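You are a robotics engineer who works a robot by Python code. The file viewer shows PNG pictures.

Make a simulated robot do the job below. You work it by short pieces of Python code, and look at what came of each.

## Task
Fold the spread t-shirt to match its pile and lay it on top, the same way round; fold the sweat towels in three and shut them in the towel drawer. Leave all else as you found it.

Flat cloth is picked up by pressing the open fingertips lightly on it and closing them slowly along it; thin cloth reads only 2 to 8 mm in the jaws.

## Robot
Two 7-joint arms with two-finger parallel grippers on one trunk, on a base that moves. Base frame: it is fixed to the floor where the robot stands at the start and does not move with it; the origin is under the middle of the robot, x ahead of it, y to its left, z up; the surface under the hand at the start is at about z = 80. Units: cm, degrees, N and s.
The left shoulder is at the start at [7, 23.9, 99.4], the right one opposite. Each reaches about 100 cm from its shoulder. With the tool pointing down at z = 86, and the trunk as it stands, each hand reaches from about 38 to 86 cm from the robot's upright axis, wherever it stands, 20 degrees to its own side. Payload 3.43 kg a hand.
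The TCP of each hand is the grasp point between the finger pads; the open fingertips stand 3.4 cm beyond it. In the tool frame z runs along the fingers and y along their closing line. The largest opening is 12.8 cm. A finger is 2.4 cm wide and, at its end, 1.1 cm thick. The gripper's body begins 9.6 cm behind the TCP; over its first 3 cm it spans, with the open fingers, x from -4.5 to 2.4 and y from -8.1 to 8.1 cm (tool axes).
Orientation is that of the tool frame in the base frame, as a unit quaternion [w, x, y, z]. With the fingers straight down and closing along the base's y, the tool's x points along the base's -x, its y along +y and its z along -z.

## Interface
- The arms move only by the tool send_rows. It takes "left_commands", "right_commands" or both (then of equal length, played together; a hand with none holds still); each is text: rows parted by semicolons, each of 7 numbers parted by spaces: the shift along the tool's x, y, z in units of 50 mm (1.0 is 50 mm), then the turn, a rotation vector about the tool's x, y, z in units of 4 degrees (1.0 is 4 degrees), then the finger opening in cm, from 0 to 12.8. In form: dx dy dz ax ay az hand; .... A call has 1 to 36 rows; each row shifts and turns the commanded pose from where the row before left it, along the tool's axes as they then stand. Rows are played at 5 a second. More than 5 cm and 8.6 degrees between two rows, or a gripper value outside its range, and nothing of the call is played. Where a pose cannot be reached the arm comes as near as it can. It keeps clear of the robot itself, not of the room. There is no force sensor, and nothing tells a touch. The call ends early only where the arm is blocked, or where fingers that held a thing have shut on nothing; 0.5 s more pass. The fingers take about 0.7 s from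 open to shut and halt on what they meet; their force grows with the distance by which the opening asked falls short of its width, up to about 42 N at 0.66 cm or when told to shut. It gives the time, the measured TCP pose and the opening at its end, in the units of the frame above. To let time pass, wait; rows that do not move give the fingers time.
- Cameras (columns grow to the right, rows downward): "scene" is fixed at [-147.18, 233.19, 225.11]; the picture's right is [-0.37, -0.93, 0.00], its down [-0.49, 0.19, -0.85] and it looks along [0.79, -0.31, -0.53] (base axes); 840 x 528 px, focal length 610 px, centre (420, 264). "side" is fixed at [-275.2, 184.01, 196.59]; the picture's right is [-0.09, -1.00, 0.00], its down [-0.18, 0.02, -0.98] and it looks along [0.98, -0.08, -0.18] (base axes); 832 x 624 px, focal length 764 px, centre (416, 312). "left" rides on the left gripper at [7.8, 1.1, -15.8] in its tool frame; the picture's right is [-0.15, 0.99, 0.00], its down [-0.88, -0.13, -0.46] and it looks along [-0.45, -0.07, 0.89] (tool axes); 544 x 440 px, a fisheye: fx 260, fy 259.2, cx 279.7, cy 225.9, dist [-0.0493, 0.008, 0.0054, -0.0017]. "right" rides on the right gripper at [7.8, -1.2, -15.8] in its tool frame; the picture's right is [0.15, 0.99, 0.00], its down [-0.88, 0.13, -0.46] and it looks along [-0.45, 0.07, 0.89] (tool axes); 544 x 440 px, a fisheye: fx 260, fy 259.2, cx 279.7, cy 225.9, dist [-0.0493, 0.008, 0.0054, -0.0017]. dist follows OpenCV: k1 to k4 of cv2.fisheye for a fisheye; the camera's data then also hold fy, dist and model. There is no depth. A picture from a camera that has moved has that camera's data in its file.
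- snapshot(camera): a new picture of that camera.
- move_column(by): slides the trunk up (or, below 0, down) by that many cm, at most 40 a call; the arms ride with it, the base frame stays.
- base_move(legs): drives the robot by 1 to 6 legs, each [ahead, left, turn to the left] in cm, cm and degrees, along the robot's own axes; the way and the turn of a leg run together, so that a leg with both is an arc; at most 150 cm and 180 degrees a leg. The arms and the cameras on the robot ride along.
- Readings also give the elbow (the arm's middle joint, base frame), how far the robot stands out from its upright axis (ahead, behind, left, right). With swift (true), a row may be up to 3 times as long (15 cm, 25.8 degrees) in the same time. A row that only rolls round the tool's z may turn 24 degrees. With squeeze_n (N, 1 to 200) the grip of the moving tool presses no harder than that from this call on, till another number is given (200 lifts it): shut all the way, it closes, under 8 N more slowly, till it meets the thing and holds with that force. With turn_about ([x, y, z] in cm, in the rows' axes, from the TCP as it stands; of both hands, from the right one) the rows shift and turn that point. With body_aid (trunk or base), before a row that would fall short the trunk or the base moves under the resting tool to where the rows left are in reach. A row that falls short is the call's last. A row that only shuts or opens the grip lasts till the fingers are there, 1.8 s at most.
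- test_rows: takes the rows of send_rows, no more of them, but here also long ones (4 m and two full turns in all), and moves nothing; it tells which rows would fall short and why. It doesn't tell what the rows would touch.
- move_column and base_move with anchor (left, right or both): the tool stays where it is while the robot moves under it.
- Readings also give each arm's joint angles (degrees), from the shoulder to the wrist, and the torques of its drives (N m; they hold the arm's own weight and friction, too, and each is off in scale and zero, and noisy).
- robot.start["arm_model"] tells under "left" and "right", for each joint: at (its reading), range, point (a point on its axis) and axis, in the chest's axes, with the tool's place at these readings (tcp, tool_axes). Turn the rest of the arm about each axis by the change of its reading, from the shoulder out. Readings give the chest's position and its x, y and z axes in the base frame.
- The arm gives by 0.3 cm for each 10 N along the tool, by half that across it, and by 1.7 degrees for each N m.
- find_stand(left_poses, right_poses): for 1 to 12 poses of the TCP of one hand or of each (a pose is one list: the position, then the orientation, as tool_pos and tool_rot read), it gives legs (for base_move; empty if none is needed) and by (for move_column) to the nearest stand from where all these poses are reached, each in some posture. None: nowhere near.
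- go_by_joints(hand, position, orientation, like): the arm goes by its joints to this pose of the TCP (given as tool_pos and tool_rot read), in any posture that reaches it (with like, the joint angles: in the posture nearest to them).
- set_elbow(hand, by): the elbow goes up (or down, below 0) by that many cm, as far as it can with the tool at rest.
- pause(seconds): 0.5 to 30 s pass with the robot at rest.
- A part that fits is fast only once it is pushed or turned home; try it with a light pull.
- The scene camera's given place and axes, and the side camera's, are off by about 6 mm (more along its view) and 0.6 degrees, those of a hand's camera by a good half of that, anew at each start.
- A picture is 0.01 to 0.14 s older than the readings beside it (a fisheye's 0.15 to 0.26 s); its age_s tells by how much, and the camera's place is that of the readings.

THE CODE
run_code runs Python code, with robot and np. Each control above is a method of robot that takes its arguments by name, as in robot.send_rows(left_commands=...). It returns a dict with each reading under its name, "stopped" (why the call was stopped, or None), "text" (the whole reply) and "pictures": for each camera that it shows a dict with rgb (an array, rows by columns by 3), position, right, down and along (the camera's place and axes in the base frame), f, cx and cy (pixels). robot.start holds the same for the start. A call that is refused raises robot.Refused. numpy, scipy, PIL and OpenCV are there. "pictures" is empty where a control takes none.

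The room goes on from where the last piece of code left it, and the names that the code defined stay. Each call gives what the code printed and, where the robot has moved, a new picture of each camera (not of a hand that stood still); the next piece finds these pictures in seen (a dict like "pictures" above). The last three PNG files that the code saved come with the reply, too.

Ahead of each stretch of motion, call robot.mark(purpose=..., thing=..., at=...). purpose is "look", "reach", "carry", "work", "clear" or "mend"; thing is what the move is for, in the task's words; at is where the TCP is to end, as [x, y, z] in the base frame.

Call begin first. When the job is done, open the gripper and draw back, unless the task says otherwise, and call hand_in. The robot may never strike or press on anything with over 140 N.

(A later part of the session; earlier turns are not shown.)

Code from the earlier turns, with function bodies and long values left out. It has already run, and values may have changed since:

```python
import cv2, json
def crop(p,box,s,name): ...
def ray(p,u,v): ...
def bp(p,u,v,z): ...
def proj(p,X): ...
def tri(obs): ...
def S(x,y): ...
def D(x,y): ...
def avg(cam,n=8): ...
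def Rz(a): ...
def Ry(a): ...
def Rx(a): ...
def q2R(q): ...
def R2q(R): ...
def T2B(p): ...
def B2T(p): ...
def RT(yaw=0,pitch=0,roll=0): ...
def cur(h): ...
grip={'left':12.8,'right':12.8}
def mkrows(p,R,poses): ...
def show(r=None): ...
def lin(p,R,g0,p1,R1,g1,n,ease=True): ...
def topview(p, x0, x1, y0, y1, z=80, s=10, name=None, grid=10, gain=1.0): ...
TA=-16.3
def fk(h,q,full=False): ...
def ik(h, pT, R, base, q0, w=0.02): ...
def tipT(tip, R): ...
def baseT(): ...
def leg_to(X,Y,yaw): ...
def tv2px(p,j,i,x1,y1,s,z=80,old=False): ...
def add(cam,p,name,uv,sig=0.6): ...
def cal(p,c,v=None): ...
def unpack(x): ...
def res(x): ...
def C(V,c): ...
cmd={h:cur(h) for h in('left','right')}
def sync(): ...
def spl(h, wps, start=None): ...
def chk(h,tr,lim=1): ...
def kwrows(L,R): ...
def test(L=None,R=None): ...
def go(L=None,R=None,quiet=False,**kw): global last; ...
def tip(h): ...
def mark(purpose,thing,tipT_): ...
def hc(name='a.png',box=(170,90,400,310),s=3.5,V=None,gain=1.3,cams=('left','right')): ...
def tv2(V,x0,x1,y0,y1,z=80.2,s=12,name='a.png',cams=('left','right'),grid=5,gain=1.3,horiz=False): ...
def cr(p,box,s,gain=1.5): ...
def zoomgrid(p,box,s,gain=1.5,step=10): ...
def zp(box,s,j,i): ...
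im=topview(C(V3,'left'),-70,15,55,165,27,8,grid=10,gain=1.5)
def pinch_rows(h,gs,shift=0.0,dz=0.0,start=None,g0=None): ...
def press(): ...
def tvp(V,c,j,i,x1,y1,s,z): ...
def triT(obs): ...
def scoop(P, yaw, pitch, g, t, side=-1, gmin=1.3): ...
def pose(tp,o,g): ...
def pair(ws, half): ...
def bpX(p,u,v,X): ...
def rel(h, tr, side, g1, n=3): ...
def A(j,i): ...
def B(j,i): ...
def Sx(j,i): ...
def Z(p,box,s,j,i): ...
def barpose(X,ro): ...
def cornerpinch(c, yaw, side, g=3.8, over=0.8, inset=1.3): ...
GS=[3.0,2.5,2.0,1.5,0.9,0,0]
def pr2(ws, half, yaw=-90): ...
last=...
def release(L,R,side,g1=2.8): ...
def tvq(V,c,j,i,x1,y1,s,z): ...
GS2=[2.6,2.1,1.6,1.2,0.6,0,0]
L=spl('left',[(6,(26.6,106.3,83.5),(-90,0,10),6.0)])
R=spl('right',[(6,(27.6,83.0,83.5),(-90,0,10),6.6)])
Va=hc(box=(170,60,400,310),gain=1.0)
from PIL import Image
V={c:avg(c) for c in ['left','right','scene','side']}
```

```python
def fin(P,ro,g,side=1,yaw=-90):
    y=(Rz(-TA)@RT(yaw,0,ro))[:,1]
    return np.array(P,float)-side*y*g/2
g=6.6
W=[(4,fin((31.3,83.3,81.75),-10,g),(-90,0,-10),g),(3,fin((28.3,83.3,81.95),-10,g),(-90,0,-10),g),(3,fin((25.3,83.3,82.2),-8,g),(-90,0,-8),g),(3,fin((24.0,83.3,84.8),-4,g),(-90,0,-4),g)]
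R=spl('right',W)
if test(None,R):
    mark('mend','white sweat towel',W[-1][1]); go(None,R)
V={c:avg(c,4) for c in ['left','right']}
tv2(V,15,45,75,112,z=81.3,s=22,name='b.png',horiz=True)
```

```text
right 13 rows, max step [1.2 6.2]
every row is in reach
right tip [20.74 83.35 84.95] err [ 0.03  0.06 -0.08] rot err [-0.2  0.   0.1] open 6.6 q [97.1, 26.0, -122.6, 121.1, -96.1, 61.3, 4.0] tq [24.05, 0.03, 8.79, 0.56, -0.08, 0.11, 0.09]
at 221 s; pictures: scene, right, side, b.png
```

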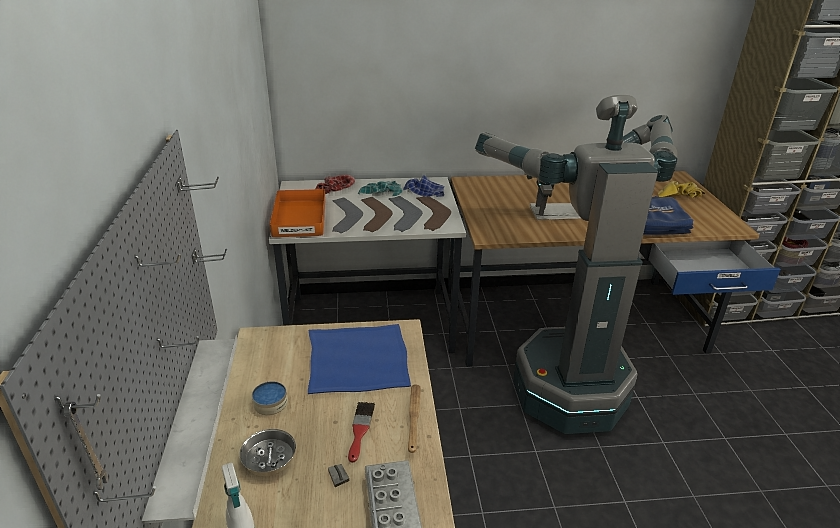

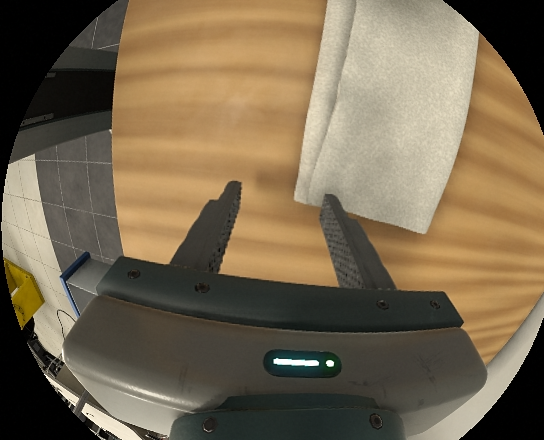

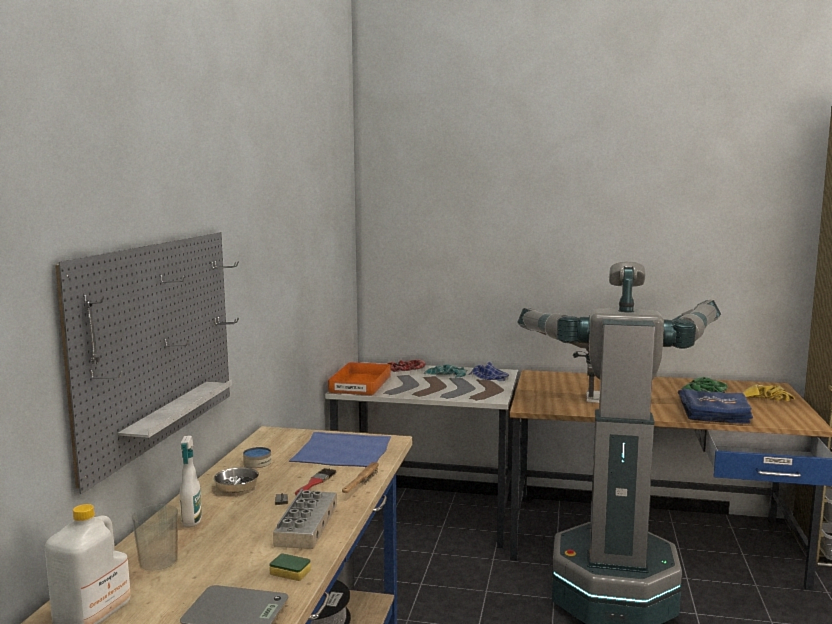

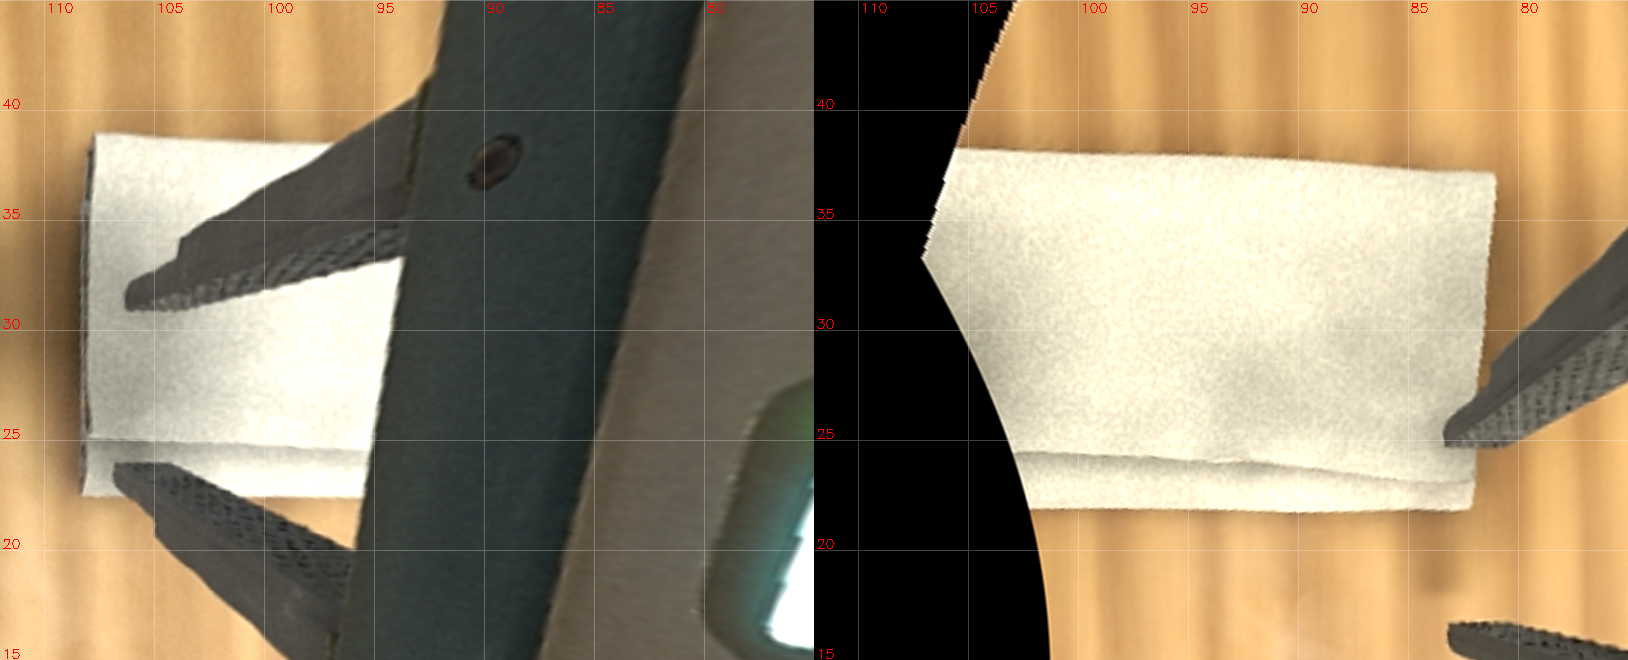

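```python
PL=np.array([30.7,105.5,80.85]);PR=np.array([29.6,84.1,80.85]);tS=0.75;g0=3.9
tl,ol=scoop(PL,0,0,g0,tS,-1);tr_,or_=scoop(PR,0,0,g0,tS,1)
print(tl,ol,tr_,or_)
L=spl('left',[(7,(28.5,107,85.5),(-47,0,1),5),(8,tl+[0,0,2.0],ol,g0)])
R=spl('right',[(7,(25.5,82.6,86),(-47,0,2),5.2),(8,tr_+[0,0,2.0],or_,g0)])
if test(L,R):
    mark('reach','white sweat towel',tr_); go(L,R)
V={c:avg(c,4) for c in ['left','right']}
tv2(V,15,45,72,117,z=81.0,s=20,name='b.png',horiz=True,gain=1.1)
```

```text
[ 30.7        107.42793769  80.5575    ] (0, 0, np.float64(-8.626926558678639)) [29.6        82.17206231 80.5575    ] (0, 0, np.float64(8.626926558678639))
left 15 rows, max step [0.6 7.6]
right 15 rows, max step [0.8 7.5]
every row is in reach
left tip [ 30.87 107.6   82.47] err [ 0.18  0.17 -0.09] rot err [-0.   0.2  0.1] open 3.84 q [79.6, 37.5, -100.8, 107.3, 79.5, -68.1, 71.3] tq [24.98, 0.49, 8.55, 2.02, 0.05, 0.16, -0.08]
right tip [29.67 82.2  82.53] err [ 0.06  0.03 -0.03] rot err [ 0.1 -0.1  0. ] open 3.8 q [96.6, 30.3, -125.7, 109.5, -93.9, 49.0, -101.8] tq [25.43, 0.31, 9.67, -0.1, -0.01, -0.05, 0.1]
at 225 s; pictures: scene, right, left, side, b.png
```

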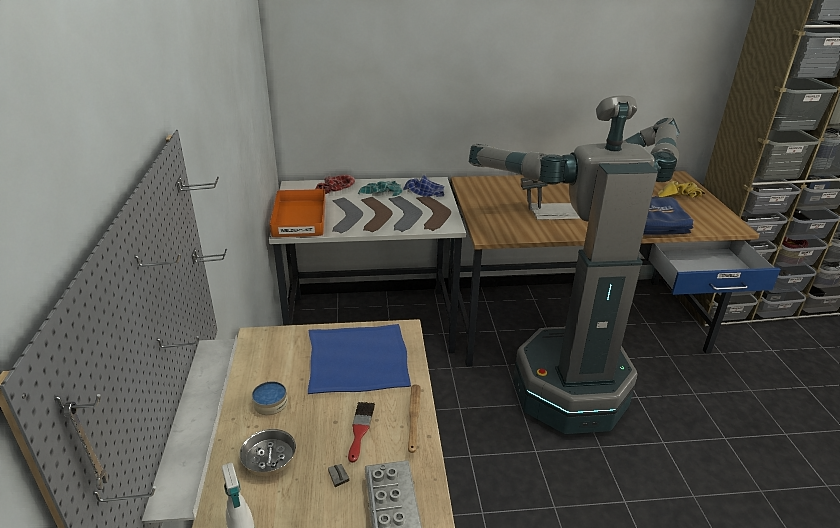

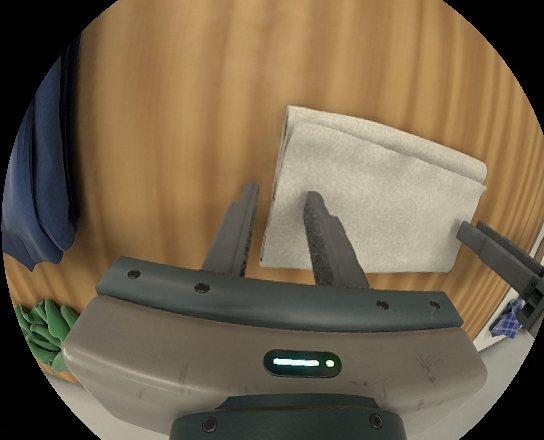

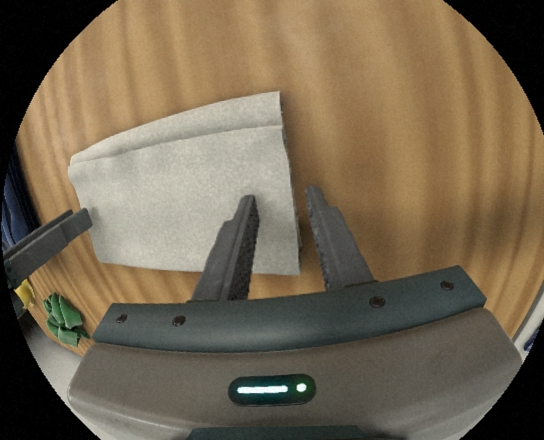

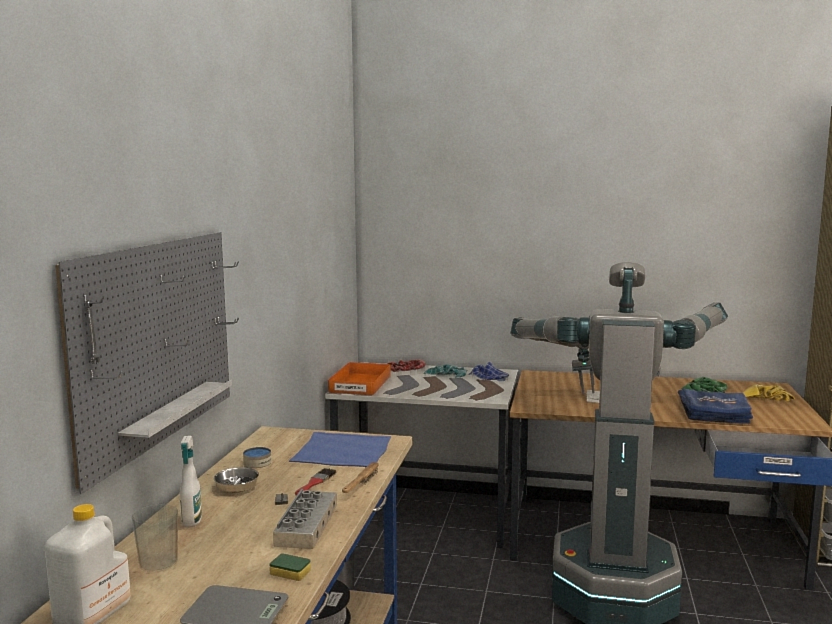

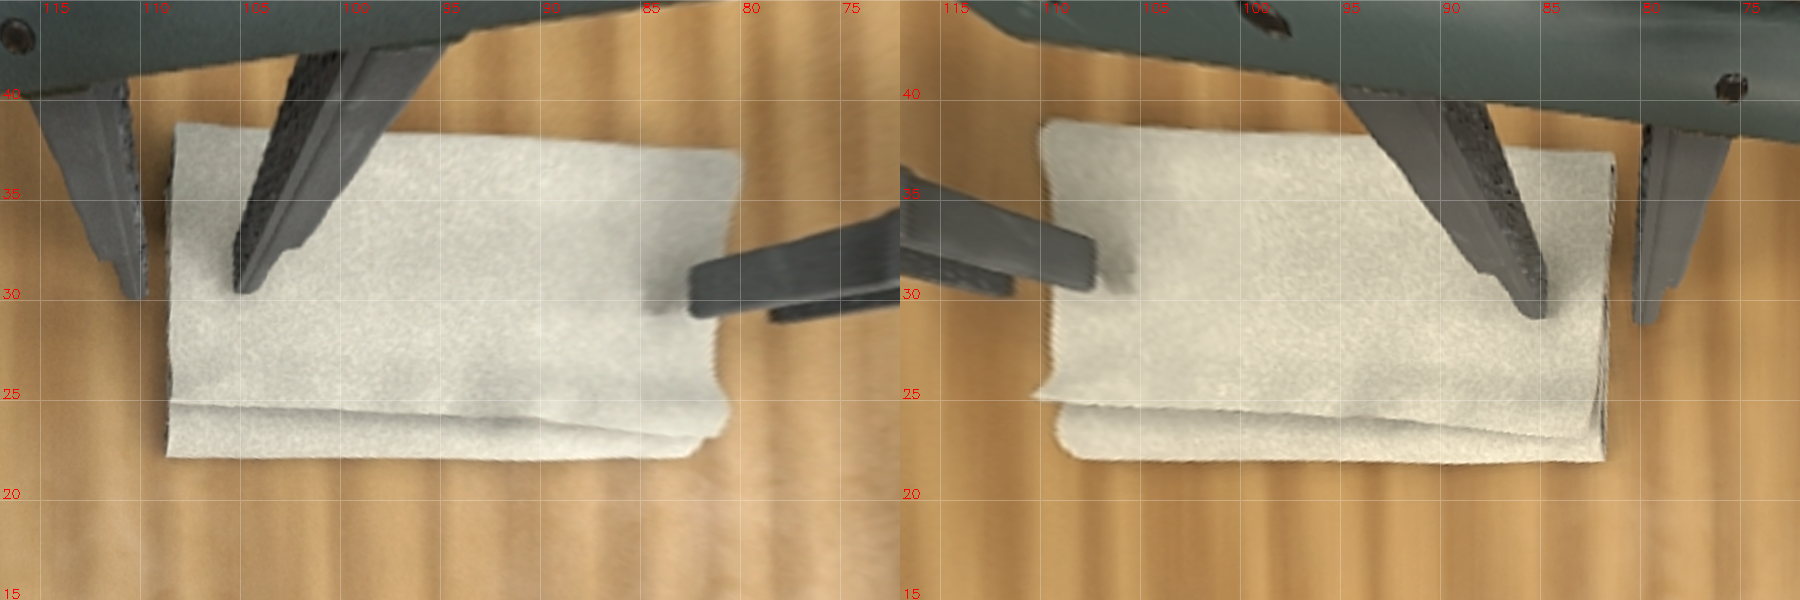

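```python
PL=np.array([30.5,105.75,80.85]);PR=np.array([29.6,84.25,80.85])
def scooprows(h,P,side,g0,t,gs,yaw=0,n=4):
    tp,o=scoop(P,yaw,0,g0,t,side); tr=spl(h,[(n,tp,o,g0)]); tr.append(tr[-1])
    lag=[g0]+list(gs[:-1])
    for g,l in zip(gs,lag):
        tp,o=scoop(P,yaw,0,max(0.5*(g+l),1.3),t,side); tr.append(pose(tp,o,g))
    return tr
gs=[3.4,2.9,2.4,1.9,1.4,0.8,0,0]
L=scooprows('left',PL,-1,g0,tS,gs);R=scooprows('right',PR,1,g0,tS,gs)
if test(L,R):
    mark('reach','white sweat towel',PR); go(L,R); print(press())
V={c:avg(c,4) for c in ['left','right']}
hc('a.png',box=(20,60,540,320),s=1.8,V=V,gain=1.1)
hc('b.png',box=(200,120,360,280),s=5,V=V,gain=1.1)
```

```text
left 13 rows, max step [0.6 2.5]
right 13 rows, max step [0.6 2.5]
every row is in reach
left tip [ 30.66 106.54  81.  ] err [0.16 0.18 0.35] rot err [-0.2 -0.   0. ] open 0.55 q [75.3, 41.3, -98.8, 106.6, 81.3, -58.8, 65.0] tq [22.72, 1.64, 7.6, 1.23, -0.21, -0.12, -0.1]
right tip [29.71 83.62 80.96] err [ 0.1  -0.01  0.31] rot err [-0.1 -0.1 -0.3] open 0.77 q [92.4, 34.2, -124.1, 108.4, -93.4, 40.7, -107.3] tq [24.21, 0.31, 9.08, 0.23, -0.06, 0.2, 0.08]
!! t: 228.6
left_tool_pos: [95.48, 67.58, 84.23]
left_tool_rot: [-0.022, 0.14, 0.977, -0.158]
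left_opening: 0.55
left_joint angles: [75.3, 41.3, -98.8, 106.6, 81.3, -58.8, 65.0]
left_joint torques: [22.72, 1.64, 7.6, 1.23, -0.21, -0.12, -0.1]
left_elbow: [90.9, 106.8, 116.0]
right_tool_pos: [87.53, 43.81, 84.19]
right_tool_rot: [0.024, 0.142, 0.977, 0.156]
right_opening: 0.77
right_joint angles: [92.4, 34.2, -124.1, 108.4, -93.4, 40.7, -107.3]
right_joint torques: [24.21, 0.31, 9.08, 0.23, -0.06, 0.2, 0.08]
right_elbow: [68.1, 13.8, 124.9]
left joints allow a turn about the tool's z of: [230.0, -110.0]
right joints allow a turn about the tool's z of: [280.0, -60.0]
trunk travel left (down, up): [-73.2, 20.8]
robot x, y, heading: [38.69, 70.06, -16.0]
stands out: [61.0, 30.0, 57.0, 54.0]
chest position: [38.98, 69.94, 125.18]
chest axes: [[0.9607, -0.2776, -0.0036], [0.2776, 0.9607, -0.0001], [0.0035, -0.0009, 1.0]]
stopped in row 11 (right hand): the held thing left the tool; the commanded pose is now the measured one
[np.float64(0.35), np.float64(0.31)]
at 229 s; pictures: scene, right, left, side, a.png, b.png
```

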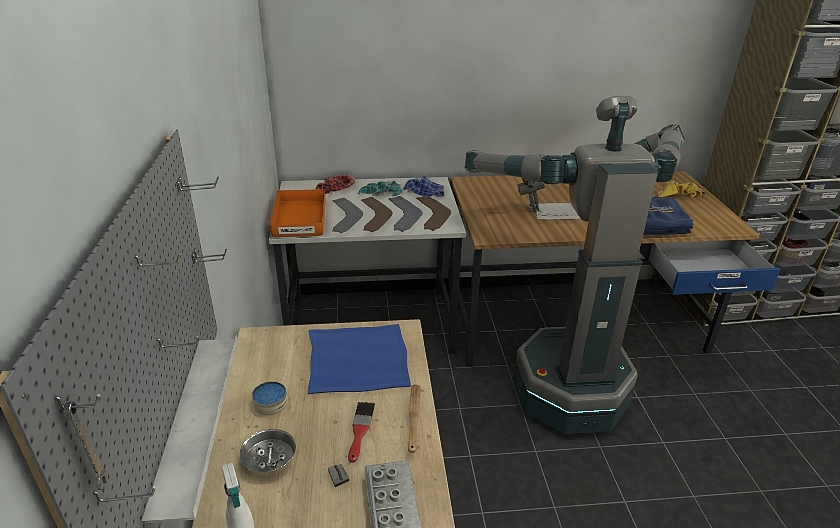

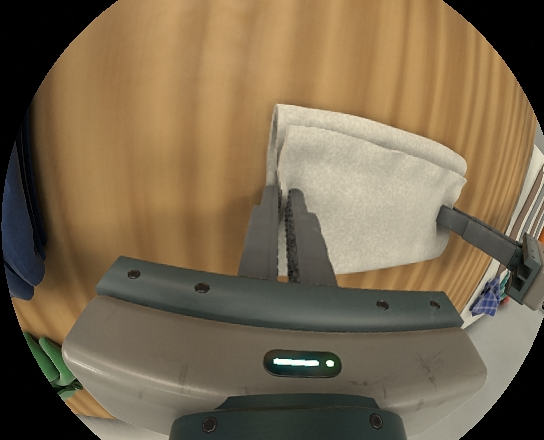

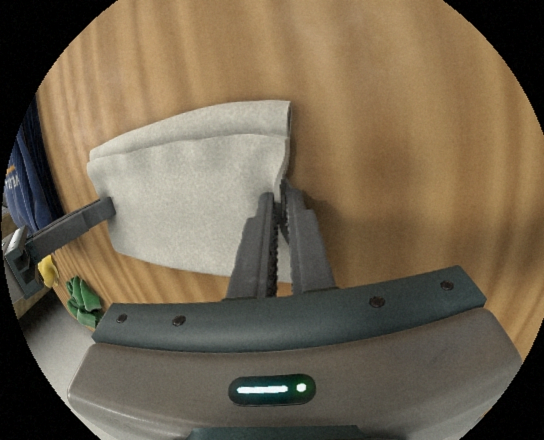

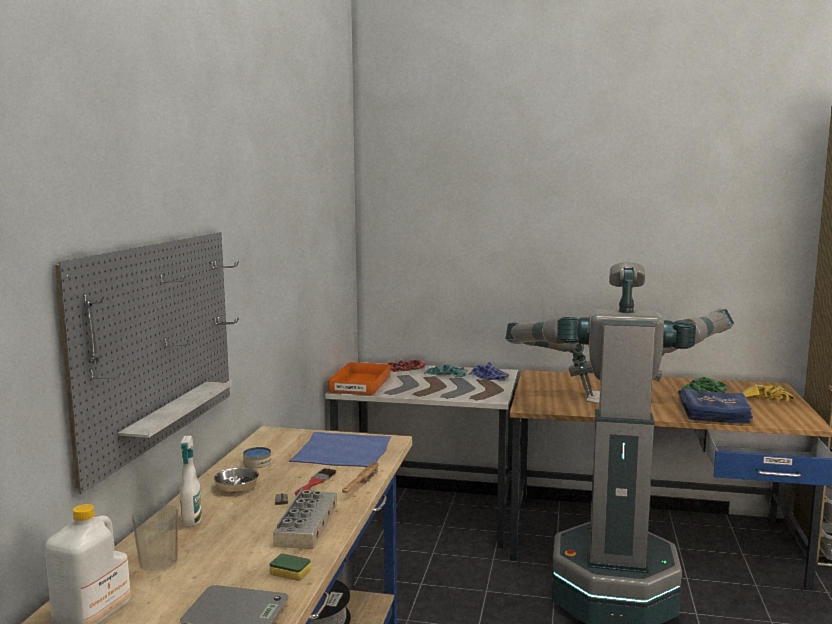

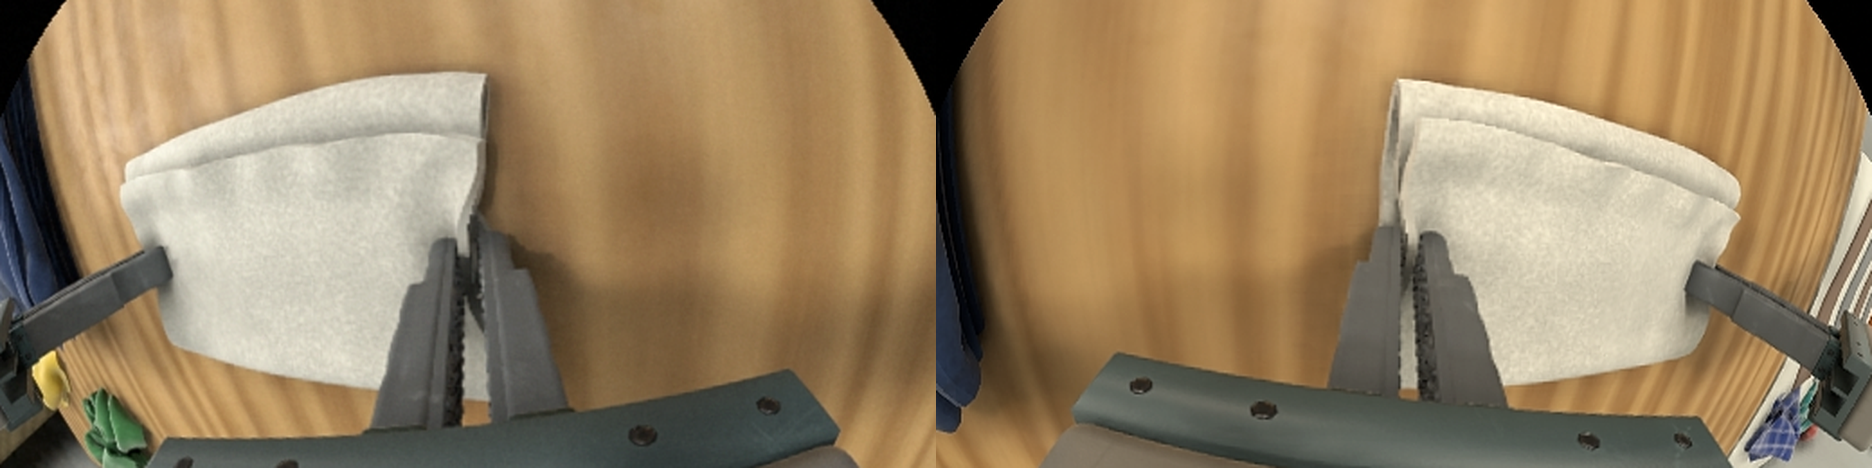

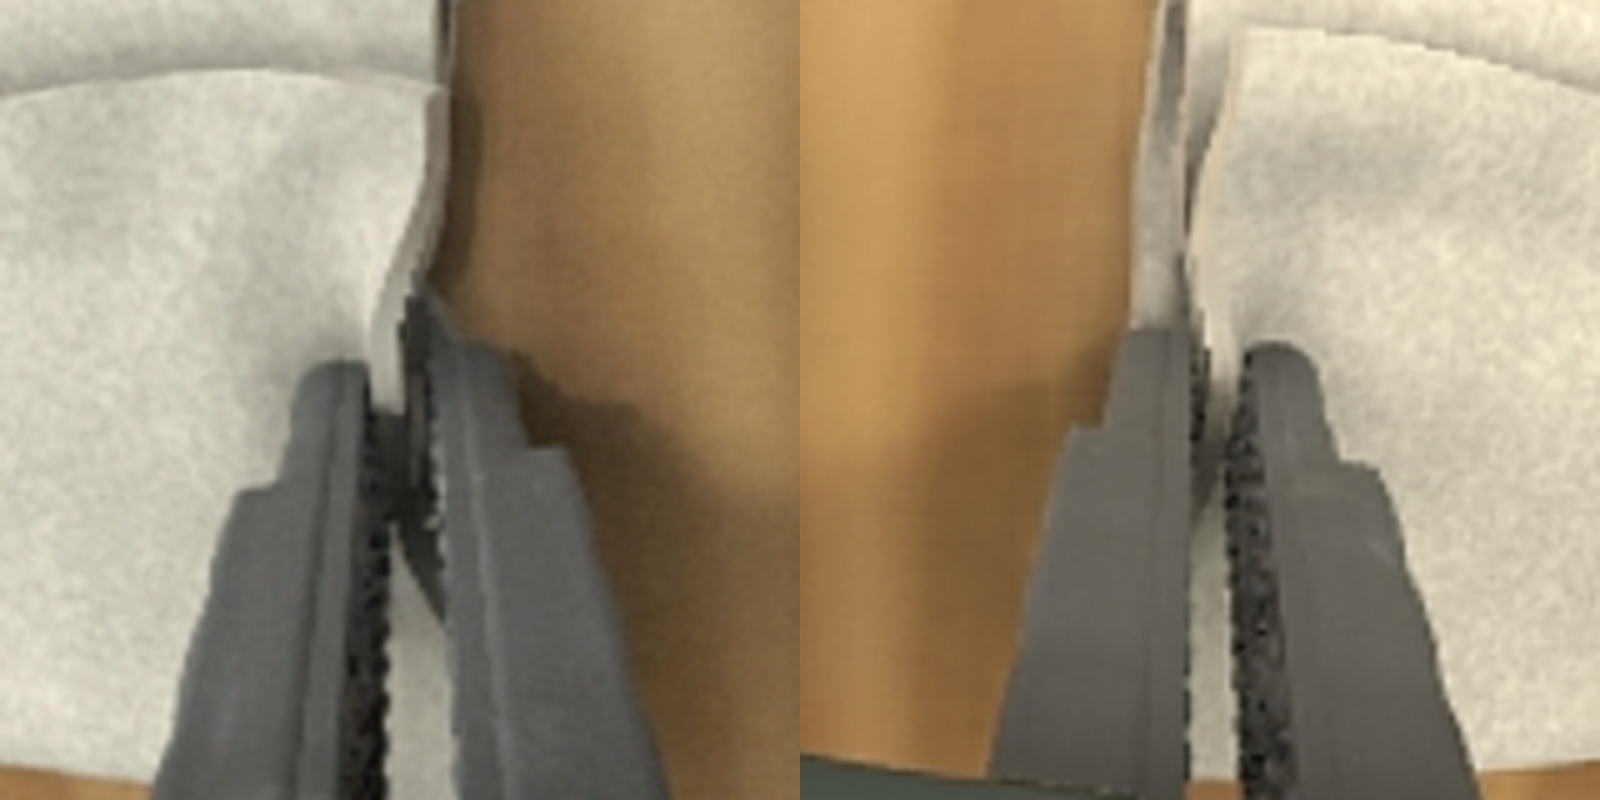

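```python
sync(); grip['left']=0.55; grip['right']=0.77
L=[(cmd['left'][0],cmd['left'][1],0)]*2;R=[(cmd['right'][0],cmd['right'][1],0)]*2
go(L,R)
print(last['left_opening'],last['right_opening'])
if min(last['left_opening'],last['right_opening'])>0.25:
    L=spl('left',[(5,(30.6,106.7,84.5),(0,0,-17),0)]);R=spl('right',[(5,(29.7,83.4,84.5),(0,0,17),0)])
    mark('carry','white sweat towel',(-13,18,66)); go(L,R)
V={c:avg(c,4) for c in ['left','right','scene']}
hc('a.png',box=(20,60,540,320),s=1.8,V=V,gain=1.1)
hc('b.png',box=(200,120,360,280),s=5,V=V,gain=1.1)
Image.fromarray(cr(V['scene'],(510,175,600,235),10,1.3)).save('c.png')
```

```text
left tip [ 30.66 106.55  81.02] err [-0.    0.01  0.02] rot err [0. 0. 0.] open 0.55 q [75.3, 41.3, -98.8, 106.6, 81.3, -58.8, 65.0] tq [22.72, 1.58, 7.55, 1.49, -0.27, -0.1, -0.12]
right tip [29.74 83.67 81.03] err [0.03 0.04 0.07] rot err [ 0.1 -0.   0. ] open 0.44 q [92.4, 34.2, -124.0, 108.4, -93.3, 40.7, -107.4] tq [24.11, 0.52, 8.13, 0.53, -0.1, 0.29, 0.13]
0.55 0.44
left tip [ 30.67 106.7   84.34] err [ 0.07  0.   -0.16] rot err [0.  0.  0.1] open 0.46 q [78.3, 41.6, -97.6, 109.0, 82.9, -62.7, 67.0] tq [25.12, 0.5, 9.45, 1.83, 0.03, 0.04, -0.06]
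right tip [29.74 83.46 84.38] err [ 0.04  0.05 -0.12] rot err [ 0.3 -0.  -0.2] open 0.43 q [95.8, 35.0, -122.7, 110.7, -90.7, 44.1, -107.3] tq [25.49, 0.6, 9.91, 0.45, 0.0, 0.01, 0.09]
at 231 s; pictures: scene, right, left, side, a.png, b.png, c.png
```

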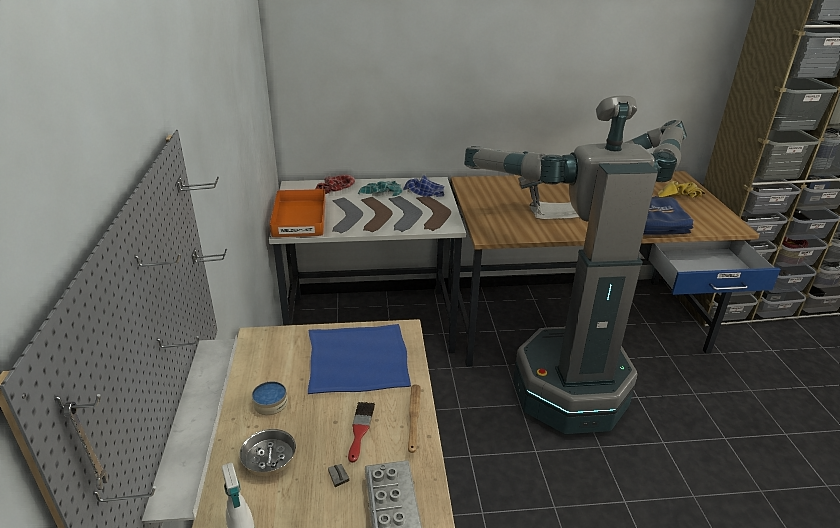

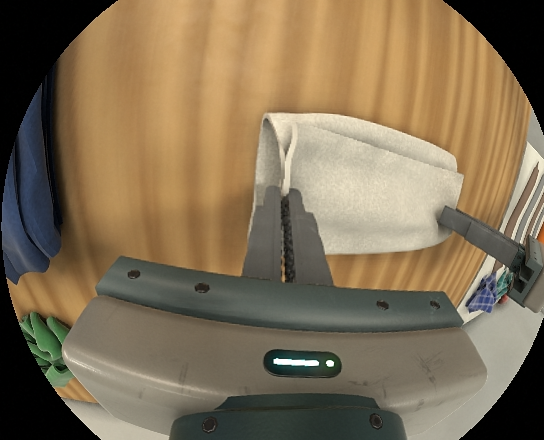

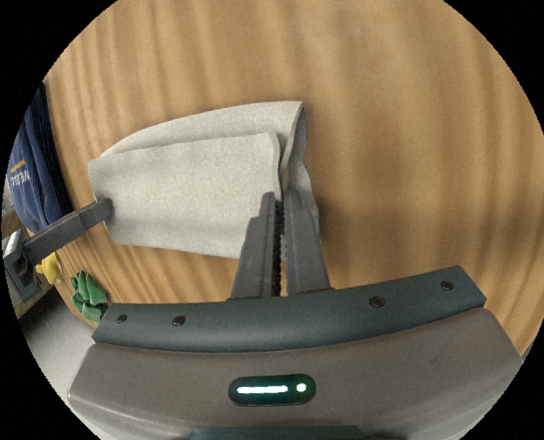

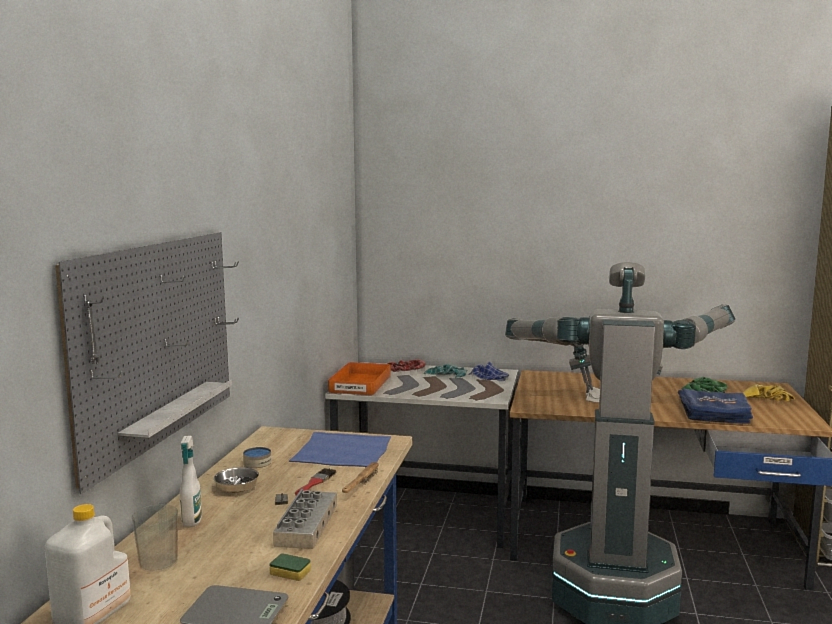

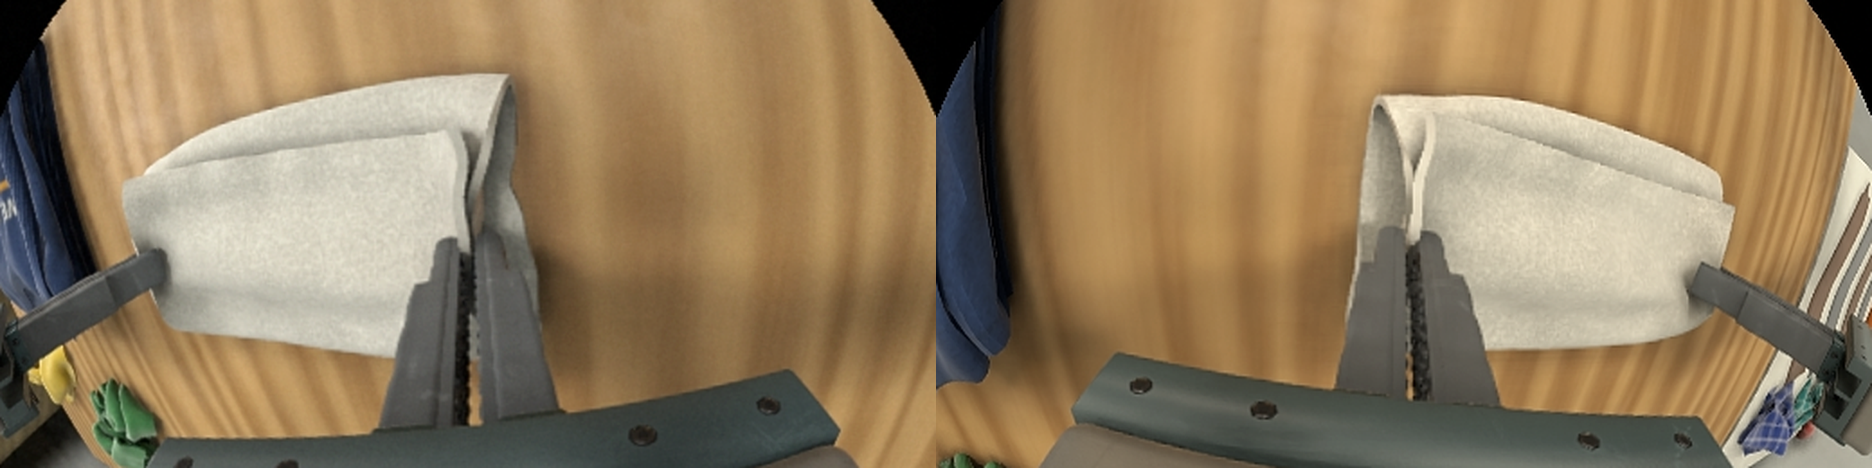

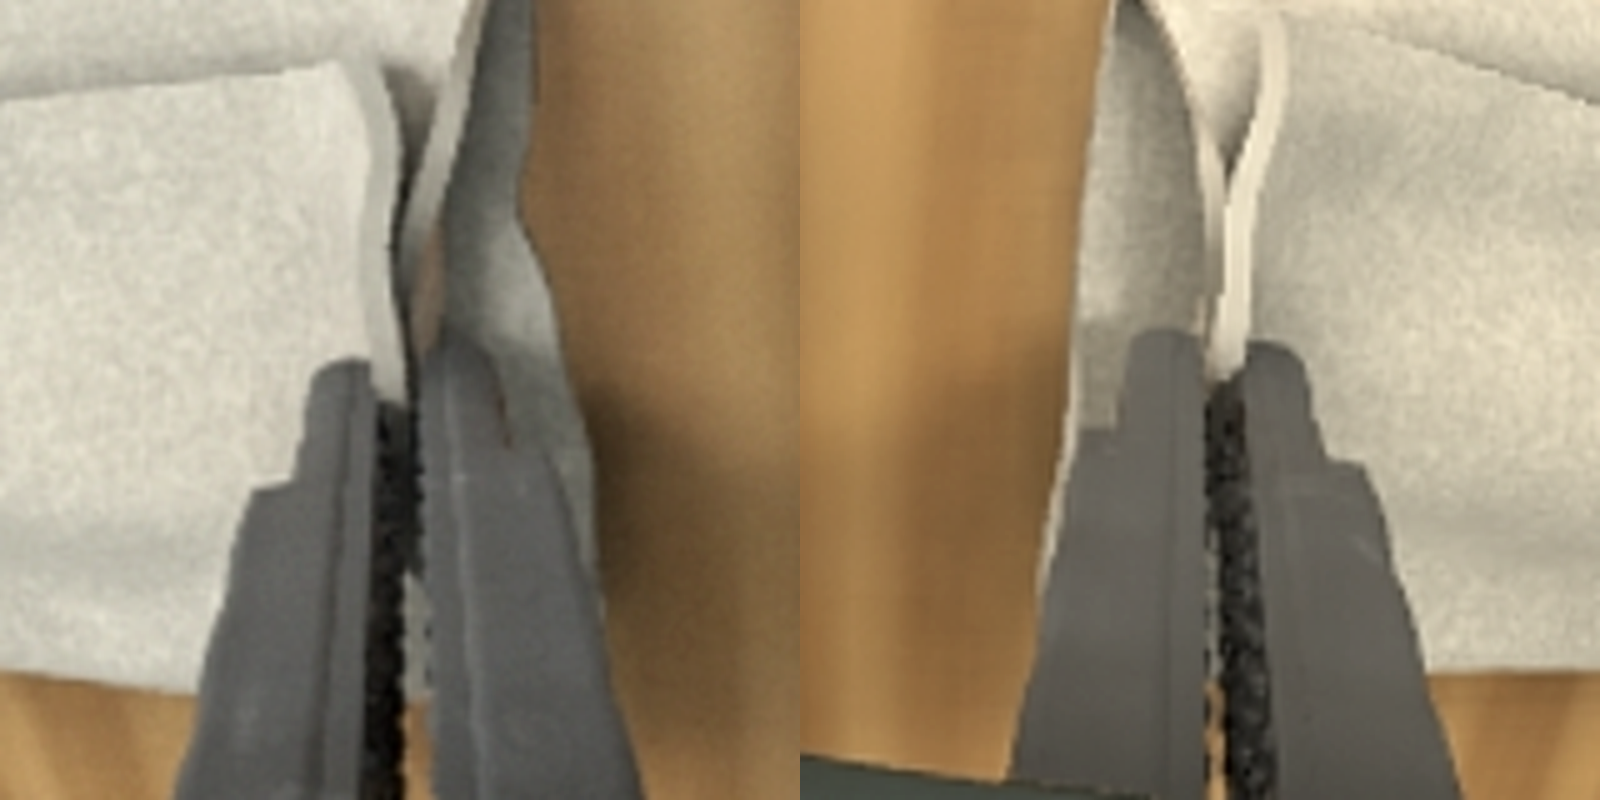

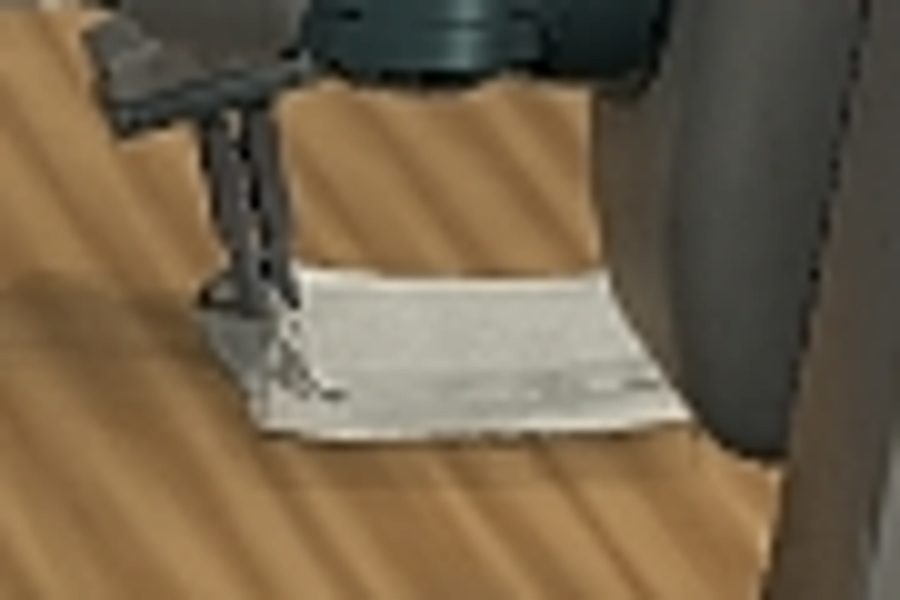

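```python
from scipy.optimize import minimize
import matplotlib
def sim_tube(c,ds=1.0,th=0.38,hold3=False,steps=None,mu=0.3):
    # strip: inner flap edge -> near fold -> bottom -> far fold -> outer flap edge
    pts=[(5.3,th*1.5),(-7.5,th*1.5),(-8,th),(-7.5,th*.5),(7.5,th*.5),(8,th*1.5),(7.5,th*2.5),(-6,th*2.5)]
    pts=np.array(pts); s=np.r_[0,np.cumsum(np.linalg.norm(np.diff(pts,axis=0),axis=1))]
    n=int(s[-1]/ds)+1; ss=np.linspace(0,s[-1],n); d=ss[1]
    x=np.stack([np.interp(ss,s,pts[:,0]),np.interp(ss,s,pts[:,1])],1)
    idx=np.where(np.abs(x[:,0])<1.1)[0]
    held=[i for i in idx if hold3 or x[i,1]>th]
    x0=x.copy(); B=c**3
    I,J=np.meshgrid(np.arange(n),np.arange(n-1),indexing='ij'); ok=(np.abs(I-J-0.5)>2.0)
    def E(v,tg,xp,fw):
        x=v.reshape(-1,2); g=np.zeros_like(x); e=0
        t=np.diff(x,axis=0); l=np.linalg.norm(t,axis=1); k=2000
        e+=0.5*k*np.sum((l-d)**2); f=(k*(l-d)/l)[:,None]*t; g[1:]+=f; g[:-1]-=f
        a=np.arctan2(t[:,1],t[:,0]); da=(np.diff(a)+np.pi)%(2*np.pi)-np.pi
        e+=0.5*B/d*np.sum(da**2); ga=np.zeros(n-1); ga[1:]+=B/d*da; ga[:-1]-=B/d*da
        f=(ga/l**2)[:,None]*np.stack([-t[:,1],t[:,0]],1); g[1:]+=f; g[:-1]-=f
        e+=d*np.sum(x[:,1]); g[:,1]+=d
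        p=np.minimum(x[:,1]-th/2,0); e+=0.5*300*np.sum(p**2); g[:,1]+=300*p
        r=x[held]-tg; e+=0.5*500*np.sum(r**2); g[held]+=500*r
        u=x[:,0]-xp[:,0]; sq=np.sqrt(u*u+1e-4); e+=np.sum(fw*sq); g[:,0]+=fw*u/sq
        w=x[:,None]-x[None,:-1]; q=np.clip((w*t[None]).sum(-1)/l**2,0,1); r=w-q[...,None]*t[None]; dd=np.linalg.norm(r,axis=-1)
        ii,jj=np.where(ok&(dd<th)); pen=th-dd[ii,jj]; e+=0.5*400*np.sum(pen**2)
        f=(-400*pen/np.maximum(dd[ii,jj],1e-6))[:,None]*r[ii,jj]; np.add.at(g,ii,f); np.add.at(g,jj,-f*(1-q[ii,jj])[:,None]); np.add.at(g,jj+1,-f*q[ii,jj][:,None])
        r=x-xp; e+=0.5*0.5*np.sum(r**2); g+=0.5*r
        return e,g.ravel()
    out=[]
    for (dx,h) in steps:
        fw=mu*300*np.maximum(th/2-x[:,1],0)
        x=minimize(E,x.ravel(),args=(x0[held]+[dx,h],x.copy(),fw),jac=True,method='L-BFGS-B',options=dict(maxiter=150)).x.reshape(-1,2)
        out.append(x.copy())
    return out
hs=np.r_[np.zeros(3),np.arange(0,16,0.2),np.full(10,16),np.arange(16,0,-0.2),np.zeros(8)]
import time;t0=time.time()
im=np.full((900,1800,3),255,np.uint8)
for r,(c,h3) in enumerate([(1.5,False),(2.2,False),(1.8,True)]):
    o=sim_tube(c,hold3=h3,steps=[(0,h) for h in hs])
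    for k,i in enumerate([2,20,50,92,115,135,155,len(hs)-1]):
        cv2.polylines(im,[np.stack([110+k*220+o[i][:,0]*12,280+r*300-o[i][:,1]*12],1).astype(np.int32)],False,(0,0,0),1)
    print(time.time()-t0)
Image.fromarray(im).save('a.png')
```

```text
Traceback (most recent call last):
  File "code79", line 3, in <module>
    import matplotlib
ModuleNotFoundError: No module named 'matplotlib'
at 231 s; pictures: none, as the robot has not moved
```

```python
from scipy.optimize import minimize
def sim_tube(c,ds=1.0,th=0.38,hold3=False,steps=None,mu=0.3):
    pts=[(5.3,th*1.5),(-7.5,th*1.5),(-8,th),(-7.5,th*.5),(7.5,th*.5),(8,th*1.5),(7.5,th*2.5),(-6,th*2.5)]
    pts=np.array(pts); s=np.r_[0,np.cumsum(np.linalg.norm(np.diff(pts,axis=0),axis=1))]
    n=int(s[-1]/ds)+1; ss=np.linspace(0,s[-1],n); d=ss[1]
    x=np.stack([np.interp(ss,s,pts[:,0]),np.interp(ss,s,pts[:,1])],1)
    idx=np.where(np.abs(x[:,0])<1.1)[0]
    held=[i for i in idx if hold3 or x[i,1]>th]
    x0=x.copy(); B=c**3
    I,J=np.meshgrid(np.arange(n),np.arange(n-1),indexing='ij'); ok=(np.abs(I-J-0.5)>2.0)
    def E(v,tg,xp,fw):
        x=v.reshape(-1,2); g=np.zeros_like(x); e=0
        t=np.diff(x,axis=0); l=np.linalg.norm(t,axis=1); k=1000
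        e+=0.5*k*np.sum((l-d)**2); f=(k*(l-d)/l)[:,None]*t; g[1:]+=f; g[:-1]-=f
        a=np.arctan2(t[:,1],t[:,0]); da=(np.diff(a)+np.pi)%(2*np.pi)-np.pi
        e+=0.5*B/d*np.sum(da**2); ga=np.zeros(n-1); ga[1:]+=B/d*da; ga[:-1]-=B/d*da
        f=(ga/l**2)[:,None]*np.stack([-t[:,1],t[:,0]],1); g[1:]+=f; g[:-1]-=f
        e+=d*np.sum(x[:,1]); g[:,1]+=d
        p=np.minimum(x[:,1]-th/2,0); e+=0.5*300*np.sum(p**2); g[:,1]+=300*p
        r=x[held]-tg; e+=0.5*500*np.sum(r**2); g[held]+=500*r
        u=x[:,0]-xp[:,0]; sq=np.sqrt(u*u+1e-3); e+=np.sum(fw*sq); g[:,0]+=fw*u/sq
        w=x[:,None]-x[None,:-1]; q=np.clip((w*t[None]).sum(-1)/l**2,0,1); r=w-q[...,None]*t[None]; dd=np.linalg.norm(r,axis=-1)
        ii,jj=np.where(ok&(dd<th)); pen=th-dd[ii,jj]; e+=0.5*400*np.sum(pen**2)
        f=(-400*pen/np.maximum(dd[ii,jj],1e-6))[:,None]*r[ii,jj]; np.add.at(g,ii,f); np.add.at(g,jj,-f*(1-q[ii,jj])[:,None]); np.add.at(g,jj+1,-f*q[ii,jj][:,None])
        r=x-xp; e+=0.5*0.5*np.sum(r**2); g+=0.5*r
        return e,g.ravel()
    out=[]
    for (dx,h) in steps:
        fw=mu*300*np.maximum(th/2-x[:,1],0)
        x=minimize(E,x.ravel(),args=(x0[held]+[dx,h],x.copy(),fw),jac=True,method='L-BFGS-B',options=dict(maxiter=120)).x.reshape(-1,2)
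        out.append(x.copy())
    return out
hs=np.r_[np.zeros(3),np.arange(0,16,0.2),np.full(10,16),np.arange(16,0,-0.2),np.zeros(8)]
import time;t0=time.time()
im=np.full((900,1800,3),255,np.uint8)
for r,(c,h3) in enumerate([(1.5,False),(2.2,False),(1.8,True)]):
    o=sim_tube(c,hold3=h3,steps=[(0,h) for h in hs])
    for k,i in enumerate([2,20,50,92,115,135,155,len(hs)-1]):
        cv2.polylines(im,[np.stack([110+k*220+o[i][:,0]*12,280+r*300-o[i][:,1]*12],1).astype(np.int32)],False,(0,0,0),1)
    print(time.time()-t0)
Image.fromarray(im).save('a.png')
```

```text
11.690174579620361
23.22296118736267
35.858203649520874
at 231 s; pictures: a.png
```

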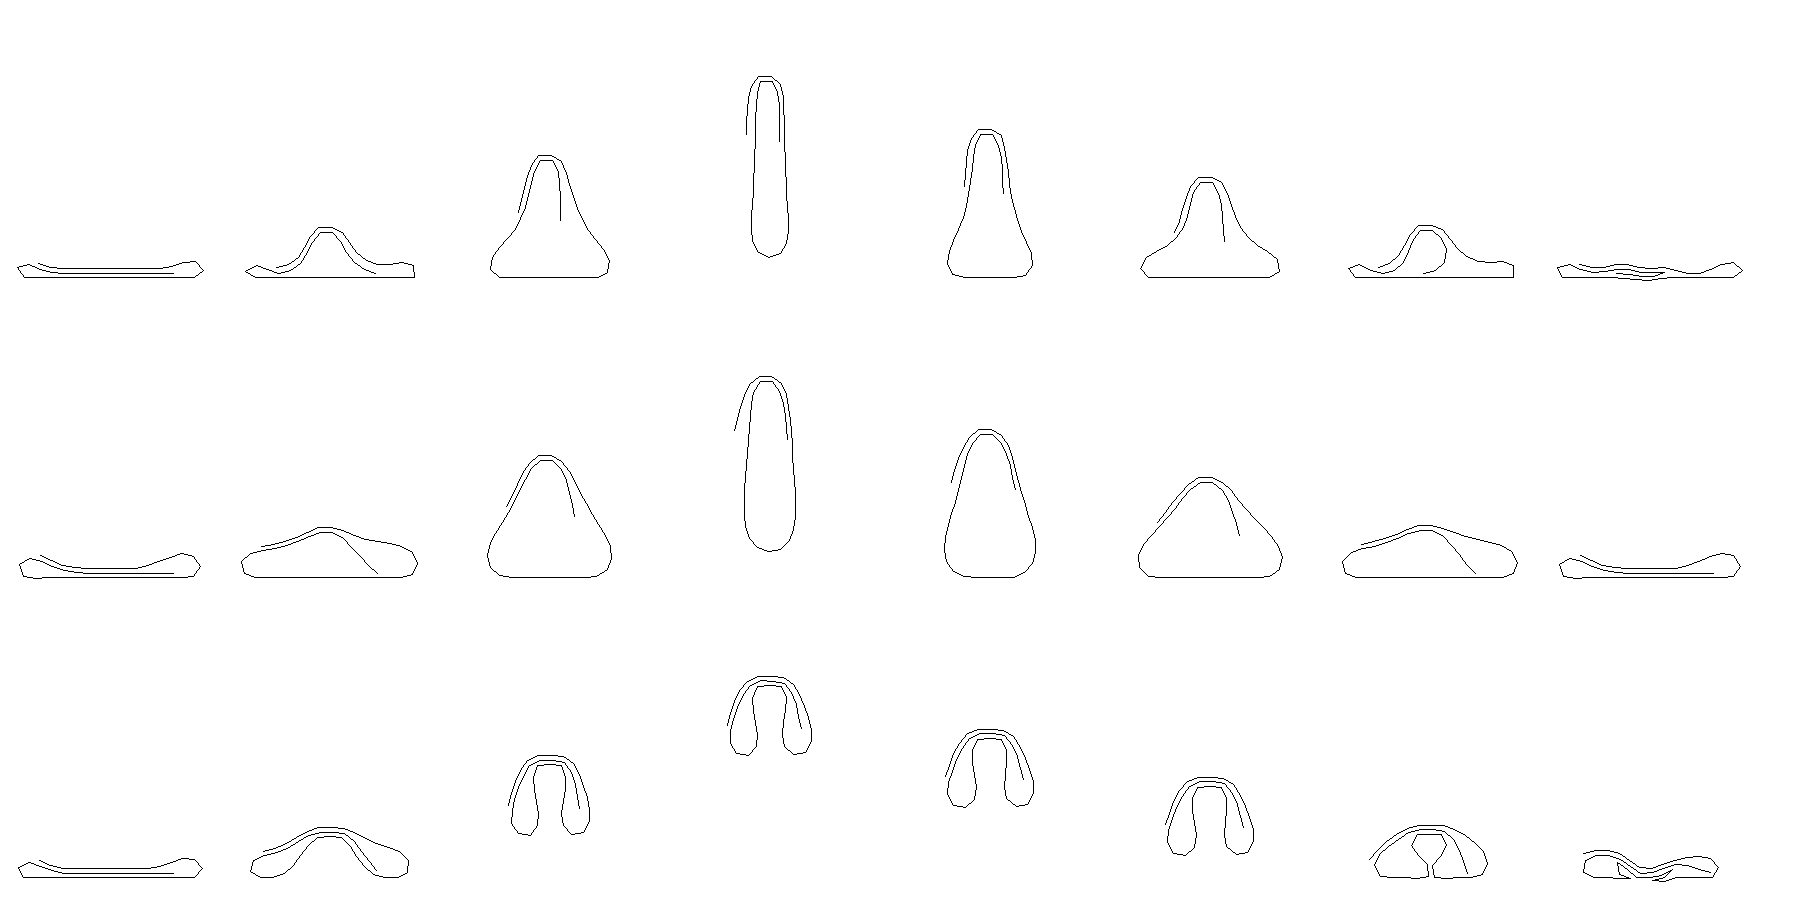

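```python
hs=np.r_[np.zeros(3),np.arange(0,16,0.25),np.full(10,16),np.arange(16,0,-0.2),np.zeros(8)]
n1=3+64+10
dx=np.where(np.arange(len(hs))>=n1,np.interp(hs,[0,1.5,5,11,16],[0,0.2,2.6,0,0]),0)
im=np.full((600,1800,3),255,np.uint8)
for r,c in enumerate([1.5,2.0]):
    o=sim_tube(c,steps=list(zip(dx,hs)))
    for k,i in enumerate([2,17,n1,n1+40,n1+55,n1+65,n1+72,len(hs)-1]):
        cv2.polylines(im,[np.stack([110+k*220+o[i][:,0]*12,280+r*300-o[i][:,1]*12],1).astype(np.int32)],False,(0,0,0),1)
        cv2.line(im,(110+k*220,285+r*300),(110+k*220,295+r*300),(255,0,0),1)
Image.fromarray(im).save('a.png')
for b in [(-55,40,0,125.2),(-58,34,0,125.2)]:
  for h,p,ro in [('left',(-12,41,66.3),-10),('right',(-12,17.6,66.3),10),('left',(-12,41,100),-12),('right',(-12,17.6,100),12)]:
    R_=RT(0,0,ro); q,e,el=ik(h,tipT(p,R_),R_,b,last[h+'_joint angles']); print(b,h,p,q.round(0),round(e,2),el.round(0))
```

```text
(-55, 40, 0, 125.2) left (-12, 41, 66.3) [  58.   23. -104.  106.   53.  -65.   92.] 0.0 [-14.  78. 103.]
(-55, 40, 0, 125.2) right (-12, 17.6, 66.3) [  75.   45. -128.  113. -124.   42.  -97.] 0.0 [-17. -12. 115.]
(-55, 40, 0, 125.2) left (-12, 41, 100) [ 94.  26. -93. 129.  90. -75. 102.] 0.0 [ -8.  80. 128.]
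(-55, 40, 0, 125.2) right (-12, 17.6, 100) [ 117.   57. -122.  135.  -82.   62. -108.] 0.0 [-24. -18. 136.]
(-58, 34, 0, 125.2) left (-12, 41, 66.3) [  60.   30. -104.  105.   57.  -61.   84.] 0.0 [-18.  77. 106.]
(-58, 34, 0, 125.2) right (-12, 17.6, 66.3) [  76.   36. -127.  108. -120.   43.  -94.] 0.0 [-16. -13. 114.]
(-58, 34, 0, 125.2) left (-12, 41, 100) [ 94.  36. -93. 127.  92. -76.  92.] 0.0 [-14.  80. 128.]
(-58, 34, 0, 125.2) right (-12, 17.6, 100) [ 114.   46. -119.  130.  -81.   60. -102.] 0.0 [-21. -19. 137.]
at 231 s; pictures: a.png
```

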